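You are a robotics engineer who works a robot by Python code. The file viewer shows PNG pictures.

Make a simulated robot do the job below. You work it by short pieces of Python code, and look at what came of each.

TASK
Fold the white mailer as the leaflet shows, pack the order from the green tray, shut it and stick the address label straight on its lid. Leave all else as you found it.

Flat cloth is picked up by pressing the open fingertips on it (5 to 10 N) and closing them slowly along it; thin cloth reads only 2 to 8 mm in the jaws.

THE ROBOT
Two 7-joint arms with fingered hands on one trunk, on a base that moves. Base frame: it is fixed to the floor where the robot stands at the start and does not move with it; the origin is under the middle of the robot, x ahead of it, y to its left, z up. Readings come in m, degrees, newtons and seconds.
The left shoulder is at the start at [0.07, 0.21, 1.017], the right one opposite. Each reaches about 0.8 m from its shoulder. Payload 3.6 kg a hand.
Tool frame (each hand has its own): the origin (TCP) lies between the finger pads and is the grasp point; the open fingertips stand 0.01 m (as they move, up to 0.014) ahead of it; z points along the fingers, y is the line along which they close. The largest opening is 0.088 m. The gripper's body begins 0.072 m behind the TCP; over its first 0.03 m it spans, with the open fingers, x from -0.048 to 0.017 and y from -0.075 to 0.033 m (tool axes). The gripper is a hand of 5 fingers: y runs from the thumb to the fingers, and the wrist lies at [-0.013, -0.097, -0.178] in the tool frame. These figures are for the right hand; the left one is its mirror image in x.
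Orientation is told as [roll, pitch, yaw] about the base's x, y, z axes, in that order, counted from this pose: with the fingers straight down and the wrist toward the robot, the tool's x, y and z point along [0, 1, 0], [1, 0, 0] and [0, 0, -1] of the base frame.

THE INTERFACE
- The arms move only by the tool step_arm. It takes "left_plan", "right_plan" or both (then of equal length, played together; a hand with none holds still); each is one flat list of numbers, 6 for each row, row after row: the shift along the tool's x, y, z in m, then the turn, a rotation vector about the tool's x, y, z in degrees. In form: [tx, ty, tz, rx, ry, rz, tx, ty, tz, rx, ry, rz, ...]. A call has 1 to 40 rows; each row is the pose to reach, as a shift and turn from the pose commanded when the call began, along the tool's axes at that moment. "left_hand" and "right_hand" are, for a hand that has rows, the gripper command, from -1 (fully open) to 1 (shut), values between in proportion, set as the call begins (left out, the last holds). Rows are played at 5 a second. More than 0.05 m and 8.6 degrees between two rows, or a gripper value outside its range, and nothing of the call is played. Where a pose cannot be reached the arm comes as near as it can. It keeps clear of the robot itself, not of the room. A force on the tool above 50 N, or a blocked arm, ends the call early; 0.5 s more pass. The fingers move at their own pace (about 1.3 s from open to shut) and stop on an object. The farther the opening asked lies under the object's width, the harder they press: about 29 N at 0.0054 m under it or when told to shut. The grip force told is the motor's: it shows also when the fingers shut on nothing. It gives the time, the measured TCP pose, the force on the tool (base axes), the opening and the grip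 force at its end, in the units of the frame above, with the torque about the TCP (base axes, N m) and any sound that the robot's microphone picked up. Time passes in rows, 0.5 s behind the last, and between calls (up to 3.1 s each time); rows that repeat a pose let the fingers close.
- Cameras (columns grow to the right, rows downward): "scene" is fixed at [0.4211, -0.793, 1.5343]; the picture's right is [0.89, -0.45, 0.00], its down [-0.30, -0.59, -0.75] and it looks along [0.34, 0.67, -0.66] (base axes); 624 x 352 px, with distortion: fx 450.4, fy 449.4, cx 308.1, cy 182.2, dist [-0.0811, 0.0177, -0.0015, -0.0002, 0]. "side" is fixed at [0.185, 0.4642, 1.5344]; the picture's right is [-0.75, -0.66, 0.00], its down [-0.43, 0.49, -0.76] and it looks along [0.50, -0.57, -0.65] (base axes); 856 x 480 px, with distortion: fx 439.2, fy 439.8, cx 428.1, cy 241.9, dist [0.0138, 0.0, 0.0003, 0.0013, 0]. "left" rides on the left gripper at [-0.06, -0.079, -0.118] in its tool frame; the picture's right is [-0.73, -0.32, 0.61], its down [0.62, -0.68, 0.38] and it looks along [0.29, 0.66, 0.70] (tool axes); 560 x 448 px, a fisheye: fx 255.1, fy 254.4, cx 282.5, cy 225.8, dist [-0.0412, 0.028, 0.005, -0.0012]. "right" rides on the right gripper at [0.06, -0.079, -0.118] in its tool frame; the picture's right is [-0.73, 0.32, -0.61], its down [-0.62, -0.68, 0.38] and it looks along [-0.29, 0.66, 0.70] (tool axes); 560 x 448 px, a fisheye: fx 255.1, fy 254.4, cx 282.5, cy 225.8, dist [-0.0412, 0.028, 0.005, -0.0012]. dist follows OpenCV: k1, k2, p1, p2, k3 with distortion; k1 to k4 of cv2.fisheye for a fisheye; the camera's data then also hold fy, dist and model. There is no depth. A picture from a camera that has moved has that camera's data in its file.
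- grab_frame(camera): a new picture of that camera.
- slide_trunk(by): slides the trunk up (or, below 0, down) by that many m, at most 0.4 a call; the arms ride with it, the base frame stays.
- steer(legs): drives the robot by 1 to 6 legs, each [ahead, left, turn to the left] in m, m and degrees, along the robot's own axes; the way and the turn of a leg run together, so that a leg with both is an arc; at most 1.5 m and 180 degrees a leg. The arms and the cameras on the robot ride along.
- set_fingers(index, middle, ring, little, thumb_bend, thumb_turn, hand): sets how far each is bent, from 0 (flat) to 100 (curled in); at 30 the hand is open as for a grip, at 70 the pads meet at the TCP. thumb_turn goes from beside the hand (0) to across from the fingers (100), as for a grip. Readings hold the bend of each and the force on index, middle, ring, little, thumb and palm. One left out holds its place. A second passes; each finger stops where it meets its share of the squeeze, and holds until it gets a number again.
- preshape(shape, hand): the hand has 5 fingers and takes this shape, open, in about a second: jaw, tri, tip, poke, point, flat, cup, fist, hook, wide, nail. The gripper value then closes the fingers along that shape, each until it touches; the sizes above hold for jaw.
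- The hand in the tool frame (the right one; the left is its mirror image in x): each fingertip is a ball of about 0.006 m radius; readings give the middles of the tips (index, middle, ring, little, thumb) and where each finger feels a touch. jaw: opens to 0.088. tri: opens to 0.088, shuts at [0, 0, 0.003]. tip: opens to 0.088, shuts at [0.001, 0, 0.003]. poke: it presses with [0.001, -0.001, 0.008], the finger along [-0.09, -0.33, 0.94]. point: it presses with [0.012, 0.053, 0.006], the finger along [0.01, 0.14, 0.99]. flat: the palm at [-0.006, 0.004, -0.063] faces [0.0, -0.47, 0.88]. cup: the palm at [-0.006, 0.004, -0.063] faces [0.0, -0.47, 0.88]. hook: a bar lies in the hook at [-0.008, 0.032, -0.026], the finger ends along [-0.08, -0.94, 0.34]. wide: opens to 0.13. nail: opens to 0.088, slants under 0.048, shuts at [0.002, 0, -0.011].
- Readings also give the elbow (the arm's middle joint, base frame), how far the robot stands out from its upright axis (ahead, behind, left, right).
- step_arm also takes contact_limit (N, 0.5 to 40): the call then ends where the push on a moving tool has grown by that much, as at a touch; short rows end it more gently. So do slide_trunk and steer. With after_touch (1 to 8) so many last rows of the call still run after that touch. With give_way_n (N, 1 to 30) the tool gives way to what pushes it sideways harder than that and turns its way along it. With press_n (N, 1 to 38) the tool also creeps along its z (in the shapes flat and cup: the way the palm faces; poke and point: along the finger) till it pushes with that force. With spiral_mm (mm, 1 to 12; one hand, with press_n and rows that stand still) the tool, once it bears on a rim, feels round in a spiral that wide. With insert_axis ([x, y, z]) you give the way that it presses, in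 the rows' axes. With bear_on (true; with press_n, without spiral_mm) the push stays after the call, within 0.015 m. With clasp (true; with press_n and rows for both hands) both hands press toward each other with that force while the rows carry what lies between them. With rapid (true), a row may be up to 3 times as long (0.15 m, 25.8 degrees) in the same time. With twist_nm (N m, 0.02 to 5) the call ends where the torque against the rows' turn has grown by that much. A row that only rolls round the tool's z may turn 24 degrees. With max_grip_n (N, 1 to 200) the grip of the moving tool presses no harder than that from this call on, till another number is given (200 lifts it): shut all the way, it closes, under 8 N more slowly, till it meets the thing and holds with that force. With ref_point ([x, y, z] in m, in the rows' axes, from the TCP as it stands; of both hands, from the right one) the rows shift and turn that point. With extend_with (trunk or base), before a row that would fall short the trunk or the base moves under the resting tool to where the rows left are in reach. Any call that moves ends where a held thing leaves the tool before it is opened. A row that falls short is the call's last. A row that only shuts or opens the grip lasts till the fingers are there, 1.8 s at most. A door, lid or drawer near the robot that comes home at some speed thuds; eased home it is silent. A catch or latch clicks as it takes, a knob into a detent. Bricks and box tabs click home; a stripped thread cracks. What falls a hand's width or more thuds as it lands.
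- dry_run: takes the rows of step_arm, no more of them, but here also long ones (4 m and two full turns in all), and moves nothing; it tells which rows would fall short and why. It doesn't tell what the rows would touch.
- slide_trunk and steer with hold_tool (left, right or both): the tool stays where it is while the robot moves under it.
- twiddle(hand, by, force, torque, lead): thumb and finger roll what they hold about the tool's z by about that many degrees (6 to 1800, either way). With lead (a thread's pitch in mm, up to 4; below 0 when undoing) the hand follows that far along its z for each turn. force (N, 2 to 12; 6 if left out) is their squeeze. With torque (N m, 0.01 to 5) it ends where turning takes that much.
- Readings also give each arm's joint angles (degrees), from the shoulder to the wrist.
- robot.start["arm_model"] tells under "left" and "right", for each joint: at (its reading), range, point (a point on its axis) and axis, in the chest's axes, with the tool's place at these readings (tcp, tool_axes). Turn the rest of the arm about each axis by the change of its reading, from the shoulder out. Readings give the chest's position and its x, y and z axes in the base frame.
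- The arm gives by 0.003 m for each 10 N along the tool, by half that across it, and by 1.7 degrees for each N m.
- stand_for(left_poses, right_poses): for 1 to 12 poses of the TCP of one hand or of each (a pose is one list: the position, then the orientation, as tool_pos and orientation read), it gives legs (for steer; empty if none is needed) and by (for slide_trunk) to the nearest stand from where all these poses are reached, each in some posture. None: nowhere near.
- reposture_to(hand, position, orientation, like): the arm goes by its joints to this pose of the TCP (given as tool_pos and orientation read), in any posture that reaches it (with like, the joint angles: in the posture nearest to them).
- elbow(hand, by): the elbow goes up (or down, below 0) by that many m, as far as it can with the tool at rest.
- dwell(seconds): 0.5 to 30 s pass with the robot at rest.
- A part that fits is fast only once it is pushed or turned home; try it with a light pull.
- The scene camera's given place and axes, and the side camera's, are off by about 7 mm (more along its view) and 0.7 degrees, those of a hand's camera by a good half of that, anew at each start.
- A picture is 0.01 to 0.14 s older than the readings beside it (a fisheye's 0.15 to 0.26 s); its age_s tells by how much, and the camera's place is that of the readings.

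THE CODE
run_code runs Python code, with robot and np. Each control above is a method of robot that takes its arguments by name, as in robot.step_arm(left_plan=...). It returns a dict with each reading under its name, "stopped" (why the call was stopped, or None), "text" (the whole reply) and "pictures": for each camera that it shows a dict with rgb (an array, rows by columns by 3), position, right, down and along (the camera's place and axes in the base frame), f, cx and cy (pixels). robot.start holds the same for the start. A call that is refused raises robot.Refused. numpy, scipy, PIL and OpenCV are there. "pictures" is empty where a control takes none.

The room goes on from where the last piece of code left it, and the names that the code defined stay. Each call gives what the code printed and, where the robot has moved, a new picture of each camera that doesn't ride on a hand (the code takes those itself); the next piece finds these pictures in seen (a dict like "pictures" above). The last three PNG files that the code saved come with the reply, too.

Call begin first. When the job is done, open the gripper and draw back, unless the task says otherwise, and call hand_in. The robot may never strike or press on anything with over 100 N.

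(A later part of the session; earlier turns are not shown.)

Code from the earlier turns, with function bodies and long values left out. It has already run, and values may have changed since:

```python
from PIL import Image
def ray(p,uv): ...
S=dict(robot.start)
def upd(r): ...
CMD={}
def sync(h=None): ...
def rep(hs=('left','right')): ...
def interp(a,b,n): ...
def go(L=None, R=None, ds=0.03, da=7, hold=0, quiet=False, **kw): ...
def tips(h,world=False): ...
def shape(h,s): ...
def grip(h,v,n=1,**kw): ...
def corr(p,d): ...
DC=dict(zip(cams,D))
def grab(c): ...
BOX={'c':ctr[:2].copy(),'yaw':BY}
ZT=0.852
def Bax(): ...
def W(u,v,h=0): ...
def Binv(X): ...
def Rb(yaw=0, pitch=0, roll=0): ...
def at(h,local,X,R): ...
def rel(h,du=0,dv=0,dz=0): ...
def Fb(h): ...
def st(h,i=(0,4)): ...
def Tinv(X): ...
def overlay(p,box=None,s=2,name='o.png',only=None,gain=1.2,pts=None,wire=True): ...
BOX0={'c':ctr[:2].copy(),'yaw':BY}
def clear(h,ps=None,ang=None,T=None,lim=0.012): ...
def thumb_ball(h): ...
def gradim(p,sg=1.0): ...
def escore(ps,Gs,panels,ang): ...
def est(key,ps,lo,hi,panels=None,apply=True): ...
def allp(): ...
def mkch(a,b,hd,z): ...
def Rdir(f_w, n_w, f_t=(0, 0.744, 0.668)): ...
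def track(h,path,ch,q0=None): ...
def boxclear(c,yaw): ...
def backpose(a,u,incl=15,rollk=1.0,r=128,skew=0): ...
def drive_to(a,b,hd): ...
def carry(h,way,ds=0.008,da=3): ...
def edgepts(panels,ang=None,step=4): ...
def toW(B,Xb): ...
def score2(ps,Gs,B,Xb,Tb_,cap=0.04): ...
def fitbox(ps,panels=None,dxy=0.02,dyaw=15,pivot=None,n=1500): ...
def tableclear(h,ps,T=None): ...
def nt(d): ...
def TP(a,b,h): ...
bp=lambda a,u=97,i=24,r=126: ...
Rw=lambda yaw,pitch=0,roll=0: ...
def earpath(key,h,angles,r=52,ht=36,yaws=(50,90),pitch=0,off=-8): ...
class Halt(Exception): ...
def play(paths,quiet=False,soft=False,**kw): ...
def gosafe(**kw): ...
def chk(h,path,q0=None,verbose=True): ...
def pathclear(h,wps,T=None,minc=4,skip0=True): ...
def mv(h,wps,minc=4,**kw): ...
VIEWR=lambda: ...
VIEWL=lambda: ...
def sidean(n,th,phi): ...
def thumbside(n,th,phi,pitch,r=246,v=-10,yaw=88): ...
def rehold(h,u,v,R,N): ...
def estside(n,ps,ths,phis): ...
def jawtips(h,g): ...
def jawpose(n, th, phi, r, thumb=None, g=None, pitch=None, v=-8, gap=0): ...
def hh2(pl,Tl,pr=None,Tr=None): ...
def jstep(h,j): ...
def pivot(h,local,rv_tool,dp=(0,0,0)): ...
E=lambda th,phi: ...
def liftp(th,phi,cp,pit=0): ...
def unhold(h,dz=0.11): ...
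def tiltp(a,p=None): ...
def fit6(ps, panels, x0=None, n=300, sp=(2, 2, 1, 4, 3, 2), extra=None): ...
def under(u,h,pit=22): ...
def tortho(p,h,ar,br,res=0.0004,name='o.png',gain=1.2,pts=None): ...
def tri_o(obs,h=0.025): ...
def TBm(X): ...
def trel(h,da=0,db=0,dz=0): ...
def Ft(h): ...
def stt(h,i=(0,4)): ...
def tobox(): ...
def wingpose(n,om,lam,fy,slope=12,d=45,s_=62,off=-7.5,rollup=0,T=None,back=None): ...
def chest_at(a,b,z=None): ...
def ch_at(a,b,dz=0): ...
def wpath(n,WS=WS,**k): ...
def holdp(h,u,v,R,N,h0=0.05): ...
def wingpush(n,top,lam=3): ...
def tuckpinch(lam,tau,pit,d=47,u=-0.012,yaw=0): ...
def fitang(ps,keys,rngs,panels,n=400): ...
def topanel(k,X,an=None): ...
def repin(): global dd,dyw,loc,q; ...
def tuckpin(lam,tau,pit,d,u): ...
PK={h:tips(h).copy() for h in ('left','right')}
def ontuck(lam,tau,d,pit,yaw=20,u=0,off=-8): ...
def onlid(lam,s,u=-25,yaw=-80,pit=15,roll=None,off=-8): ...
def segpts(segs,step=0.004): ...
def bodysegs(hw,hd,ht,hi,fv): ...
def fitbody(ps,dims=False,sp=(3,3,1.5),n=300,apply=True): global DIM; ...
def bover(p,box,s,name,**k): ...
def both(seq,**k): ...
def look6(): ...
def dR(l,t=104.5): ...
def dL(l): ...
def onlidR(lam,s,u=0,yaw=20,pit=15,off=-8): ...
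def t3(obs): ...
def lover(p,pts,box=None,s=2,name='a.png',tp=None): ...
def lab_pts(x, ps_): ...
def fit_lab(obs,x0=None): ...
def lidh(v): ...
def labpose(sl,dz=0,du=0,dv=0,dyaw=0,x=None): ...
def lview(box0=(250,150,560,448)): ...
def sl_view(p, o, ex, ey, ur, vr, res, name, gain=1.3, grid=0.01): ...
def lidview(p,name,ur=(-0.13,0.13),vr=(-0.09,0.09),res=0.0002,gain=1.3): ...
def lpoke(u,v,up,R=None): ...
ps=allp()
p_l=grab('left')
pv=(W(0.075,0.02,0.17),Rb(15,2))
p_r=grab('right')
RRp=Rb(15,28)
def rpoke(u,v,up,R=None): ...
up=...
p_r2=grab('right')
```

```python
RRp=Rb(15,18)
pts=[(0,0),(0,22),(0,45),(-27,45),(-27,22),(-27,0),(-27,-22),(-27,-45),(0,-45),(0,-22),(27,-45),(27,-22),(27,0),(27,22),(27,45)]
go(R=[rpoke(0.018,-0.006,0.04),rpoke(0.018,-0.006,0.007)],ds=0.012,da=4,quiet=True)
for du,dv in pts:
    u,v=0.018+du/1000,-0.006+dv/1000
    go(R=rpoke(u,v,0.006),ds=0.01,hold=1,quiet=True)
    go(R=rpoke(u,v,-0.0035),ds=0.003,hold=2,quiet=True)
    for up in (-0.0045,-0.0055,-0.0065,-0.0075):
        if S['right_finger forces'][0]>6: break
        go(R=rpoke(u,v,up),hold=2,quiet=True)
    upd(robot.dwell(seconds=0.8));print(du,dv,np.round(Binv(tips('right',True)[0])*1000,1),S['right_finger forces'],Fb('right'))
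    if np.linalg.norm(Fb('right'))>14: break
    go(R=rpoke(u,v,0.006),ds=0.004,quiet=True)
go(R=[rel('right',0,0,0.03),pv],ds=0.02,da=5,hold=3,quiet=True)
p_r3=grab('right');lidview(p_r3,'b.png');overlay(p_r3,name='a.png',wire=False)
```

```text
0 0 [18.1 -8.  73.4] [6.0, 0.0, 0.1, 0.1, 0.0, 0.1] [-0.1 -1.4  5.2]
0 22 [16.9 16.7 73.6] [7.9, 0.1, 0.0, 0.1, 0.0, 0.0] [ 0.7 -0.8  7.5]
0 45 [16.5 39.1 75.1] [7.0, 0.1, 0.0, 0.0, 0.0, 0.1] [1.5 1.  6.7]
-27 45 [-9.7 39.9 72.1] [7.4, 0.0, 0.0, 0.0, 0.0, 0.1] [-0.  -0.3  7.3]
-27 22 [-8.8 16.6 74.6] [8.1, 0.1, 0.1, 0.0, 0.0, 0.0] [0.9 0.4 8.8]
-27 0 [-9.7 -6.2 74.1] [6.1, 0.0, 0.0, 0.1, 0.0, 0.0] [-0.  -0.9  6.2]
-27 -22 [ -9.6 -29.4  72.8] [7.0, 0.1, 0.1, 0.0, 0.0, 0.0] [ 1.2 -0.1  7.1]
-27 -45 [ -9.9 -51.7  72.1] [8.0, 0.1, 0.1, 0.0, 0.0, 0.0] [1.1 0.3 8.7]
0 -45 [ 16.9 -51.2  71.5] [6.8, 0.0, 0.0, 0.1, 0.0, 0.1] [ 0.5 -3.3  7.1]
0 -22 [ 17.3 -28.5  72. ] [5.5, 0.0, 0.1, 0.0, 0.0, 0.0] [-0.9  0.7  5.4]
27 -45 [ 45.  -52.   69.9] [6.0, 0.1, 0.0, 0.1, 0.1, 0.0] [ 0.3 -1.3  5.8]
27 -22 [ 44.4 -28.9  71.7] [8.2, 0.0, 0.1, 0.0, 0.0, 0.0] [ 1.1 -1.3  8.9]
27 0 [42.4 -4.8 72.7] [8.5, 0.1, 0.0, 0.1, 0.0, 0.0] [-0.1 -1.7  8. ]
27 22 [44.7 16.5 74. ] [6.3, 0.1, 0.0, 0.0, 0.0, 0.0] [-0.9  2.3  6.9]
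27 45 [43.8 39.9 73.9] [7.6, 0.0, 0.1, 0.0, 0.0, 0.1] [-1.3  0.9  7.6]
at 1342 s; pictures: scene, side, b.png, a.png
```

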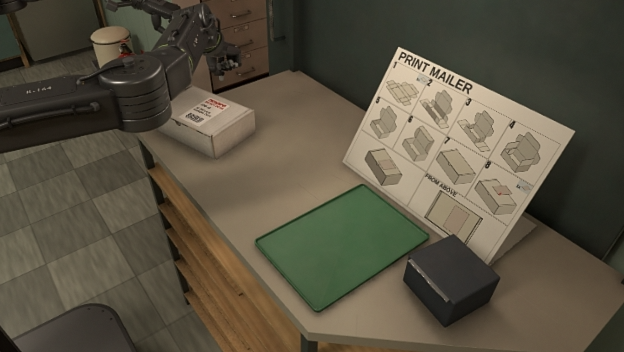

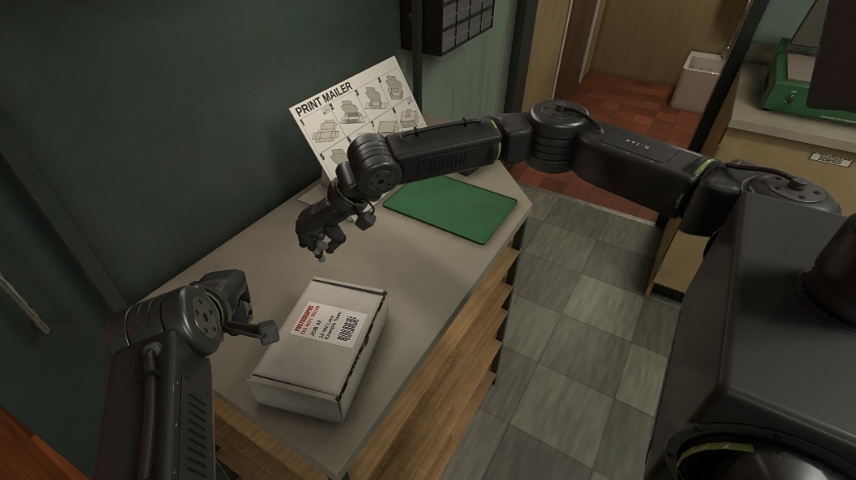

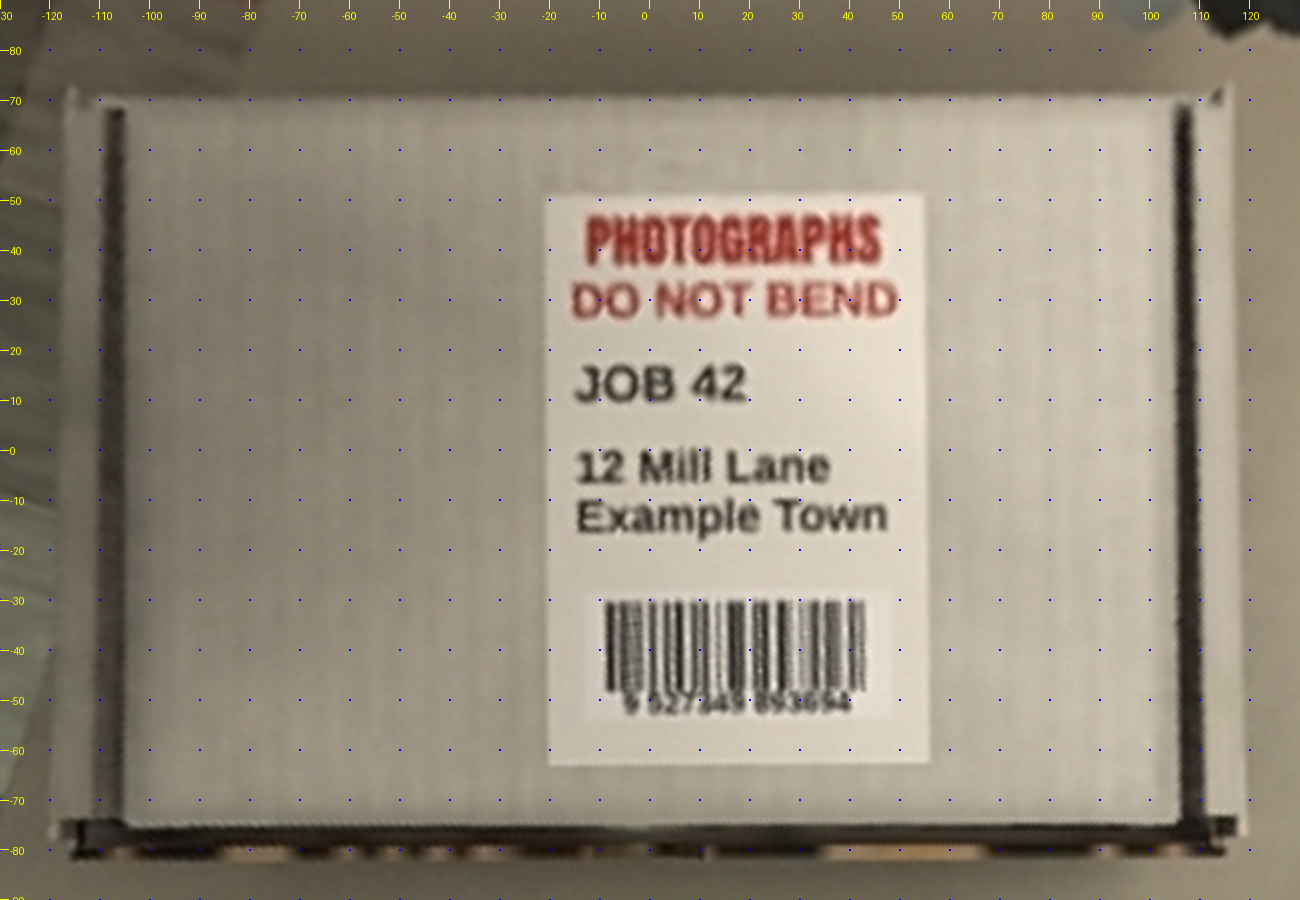

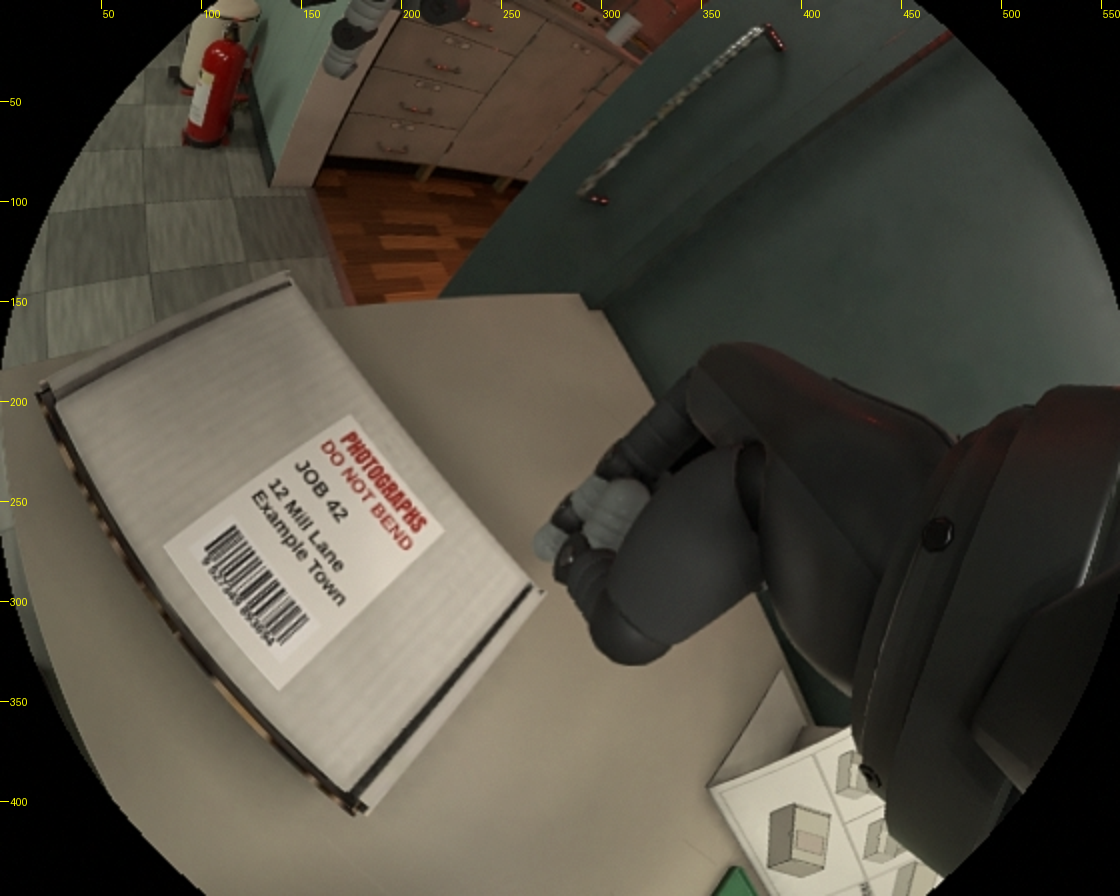

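```python
pL=(TP(0.00,0.03,0.27),Rw(-30,15));pR=(TP(0.40,0.03,0.25),Rw(15,20))
chk('left',[pL]);chk('right',interp(CMD['right'],pR,3))
go(R=[rel('right',0,0,0.04),pR],L=[rel('left',0,0,0.03),pL],ds=0.02,da=5,quiet=True)
shape('left','jaw');shape('right','jaw')
grip('left',-1,n=3);grip('right',-1,n=3)
drive_to(0.198,-0.62,10.9)
upd(robot.dwell(seconds=15));rep(['left','right'])
sc,sd=grab('scene'),grab('side')
st0=robot.start['pictures']
Image.fromarray(np.vstack([st0['scene']['rgb'],sc['rgb']])).resize((1248,1408),Image.BICUBIC).save('a.png')
lover(sd,[],(230,250,430,440),6,'b.png')
lover(sc,[],(130,70,280,180),8,'c.png')
```

```text
([92, 73, -79, 127, 74, -54, 31], np.float64(0.0), 17)
    ([90, 40, -89, 100, 61, -55, 43], np.float64(0.0), 25)
    ([91, 56, -87, 120, 53, -58, 53], np.float64(0.0), 23)
    ([88, 73, -81, 135, 49, -59, 58], np.float64(0.0), 9)
None [-0.111, 0.0389, 10.8] [ 0.1997 -0.6189]
L p [0.3315 0.3291 1.1247] o [0.1, -14.9, -19.0] F [1.2, 0.0, -0.3] w 0.0831 g 0.2 ff [0.1, 0.0, 0.0, 0.0, 0.0, 0.0] q [92, 74, -79, 127, 75, -53, 30]
R p [ 0.4095 -0.0647  1.1015] o [-0.3, -19.8, 26.3] F [0.6, -0.3, -0.1] w 0.082 g 0.2 ff [0.0, 0.1, 0.0, 0.1, 0.0, 0.1] q [93, 73, -86, 135, 49, -58, 59]
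at 1366 s; pictures: scene, side, a.png, b.png, c.png
```

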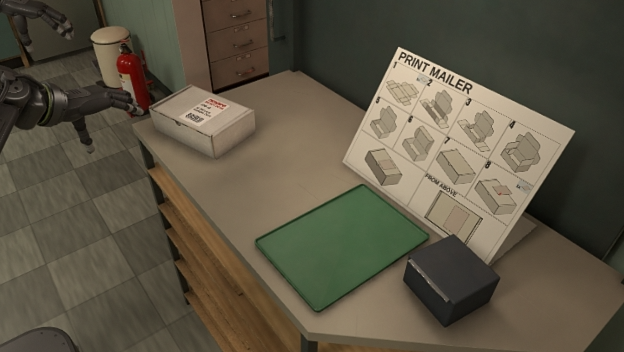

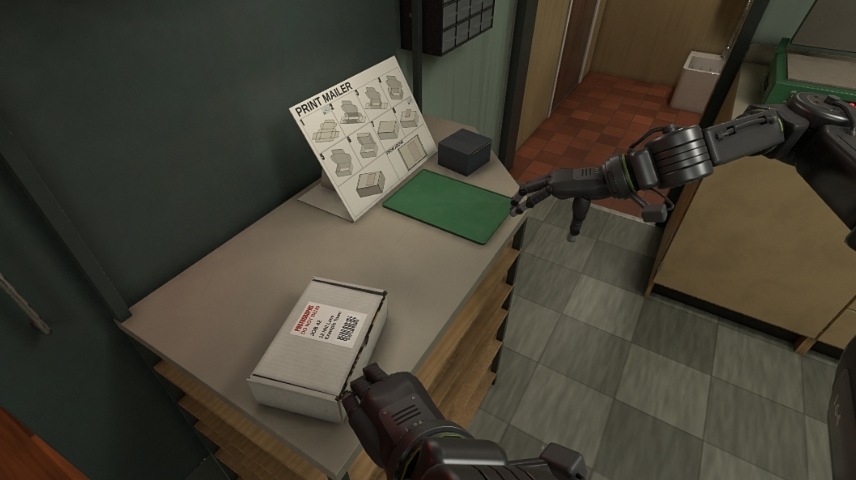

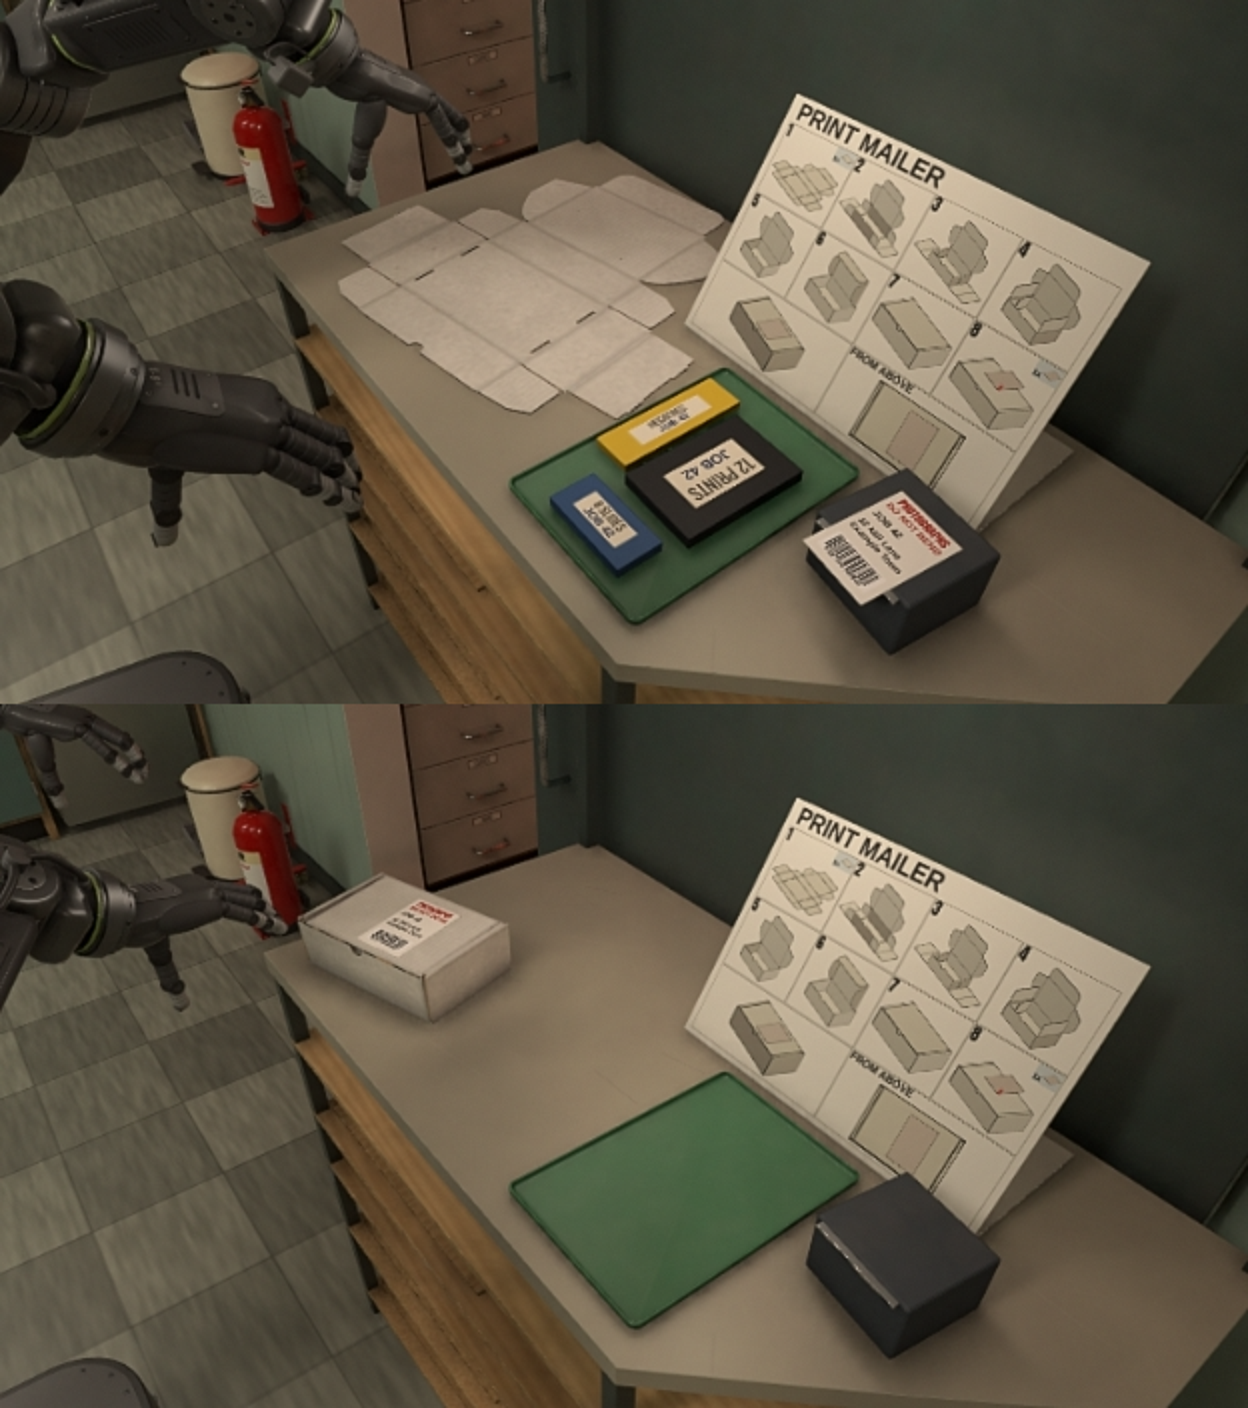

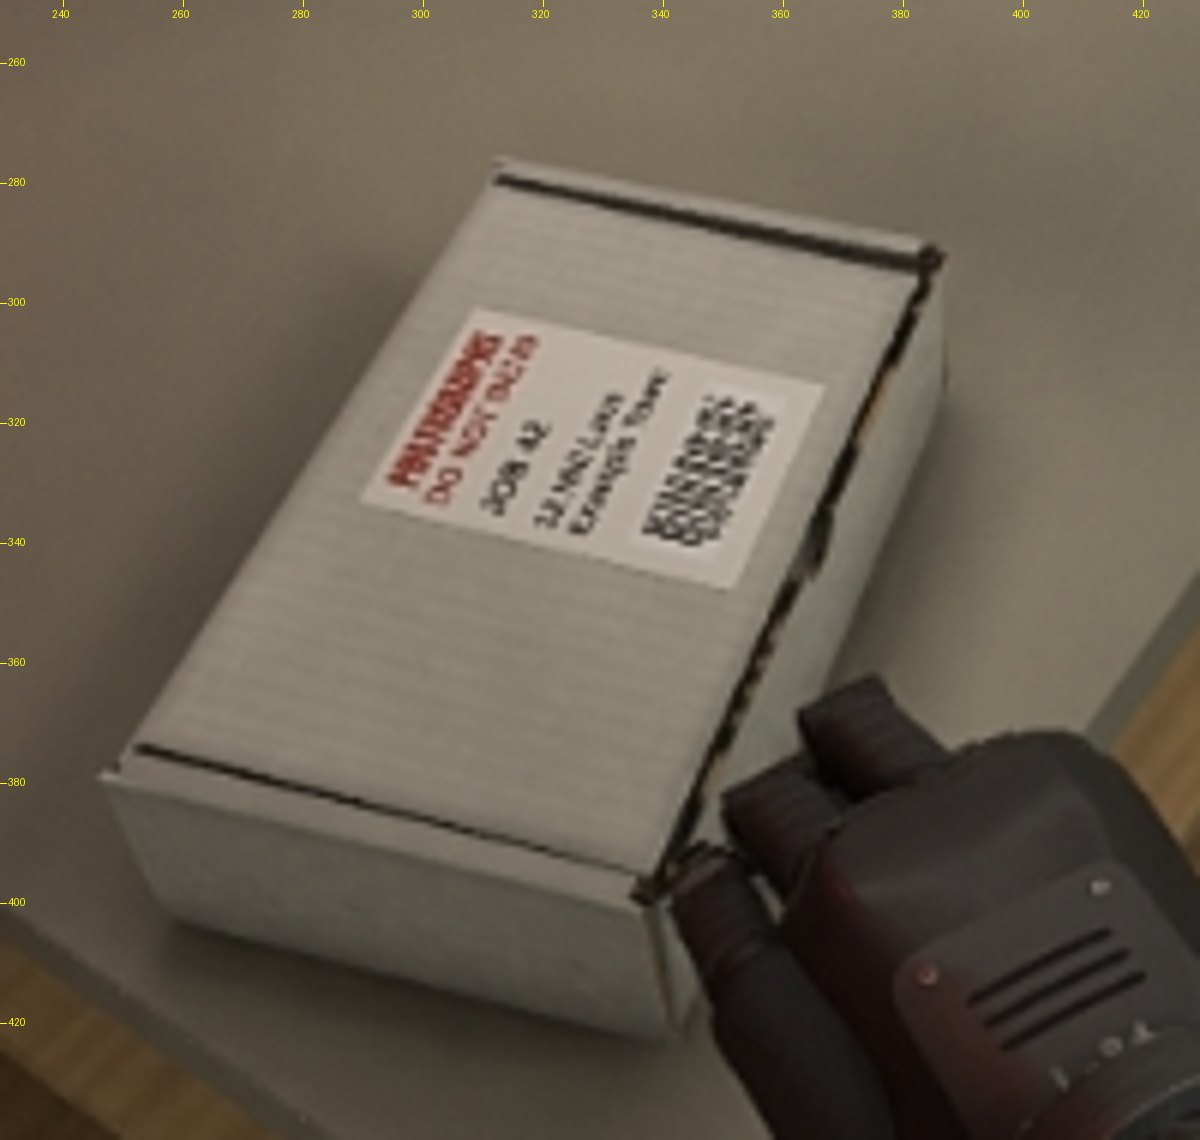

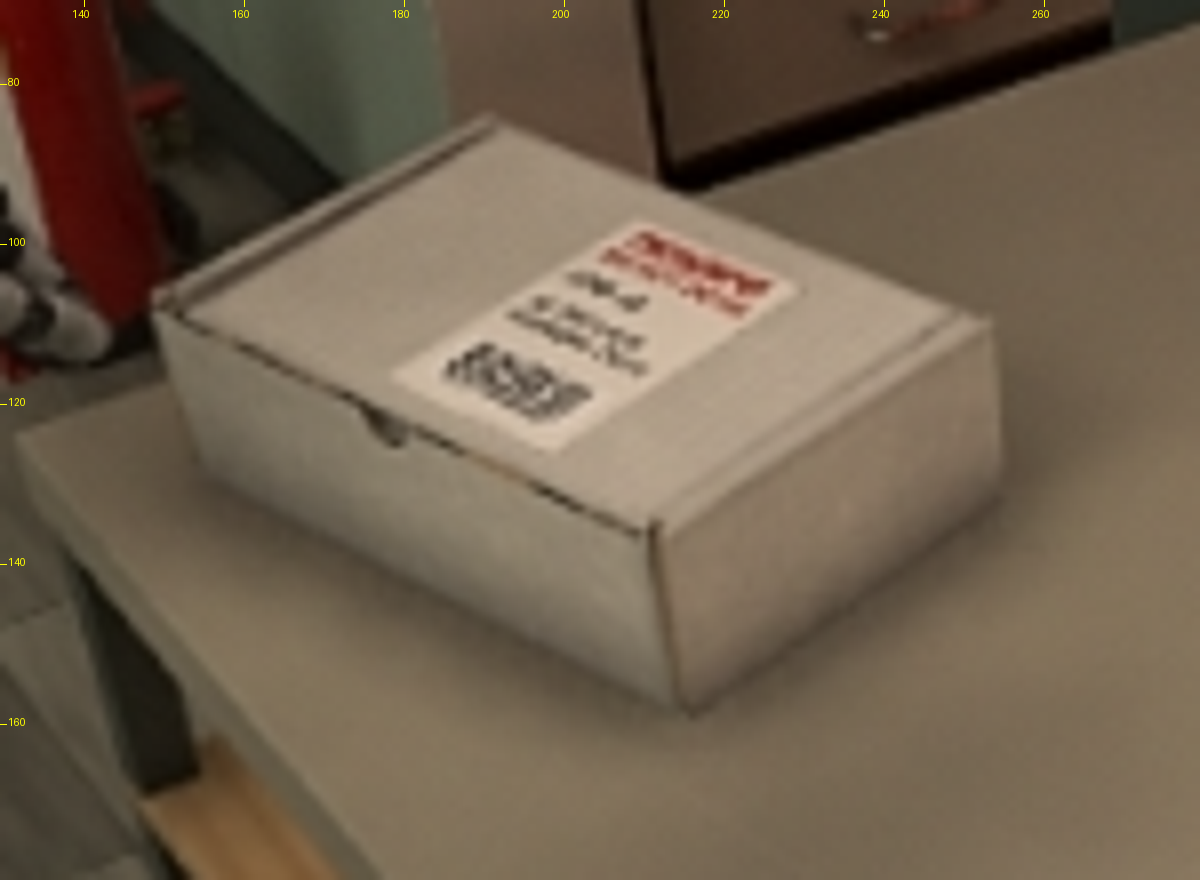

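```python
print(BOX0,BOX)
p0=corr(robot.start['pictures']['scene'],DC['scene'])
def onplane(p,uv,h):
    d=ray(p,np.array(uv,float));o=np.array(p['position']);return o+d*((ZT+h-o[2])/d[2])
sl=[onplane(p0,np.array(x)/2,0.002) for x in [(425,275),(471,251),(541,347),(586,317)]]
c=np.mean(sl,0);print('start base centre',Tinv(c[:2]),'now',Tinv(BOX['c']),np.linalg.norm(c[:2]-BOX['c']))
d=(sl[2]+sl[3]-sl[0]-sl[1]);print('start yaw',np.degrees(np.arctan2(d[1],d[0]))+90,'now',BOX['yaw'])
print([np.round(Tinv(W(a*0.117,b*0.078,0)[:2]),3) for a in (-1,1) for b in (-1,1)])
```

```text
{'c': array([0.7159, 0.0964]), 'yaw': np.float64(20.74129303372469)} {'c': array([0.6329, 0.2295]), 'yaw': np.float64(27.480466169326373)}
start base centre [0.3019 0.2048] now [0.1532 0.1476] 0.15935198073875514
start yaw 21.033676914050602 now 27.480466169326373
[array([0.063, 0.039]), array([0.019, 0.189]), array([0.288, 0.106]), array([0.243, 0.256])]
at 1366 s; pictures: none, as the robot has not moved
```

Request:
hand_in()

```text
Handed in.
```

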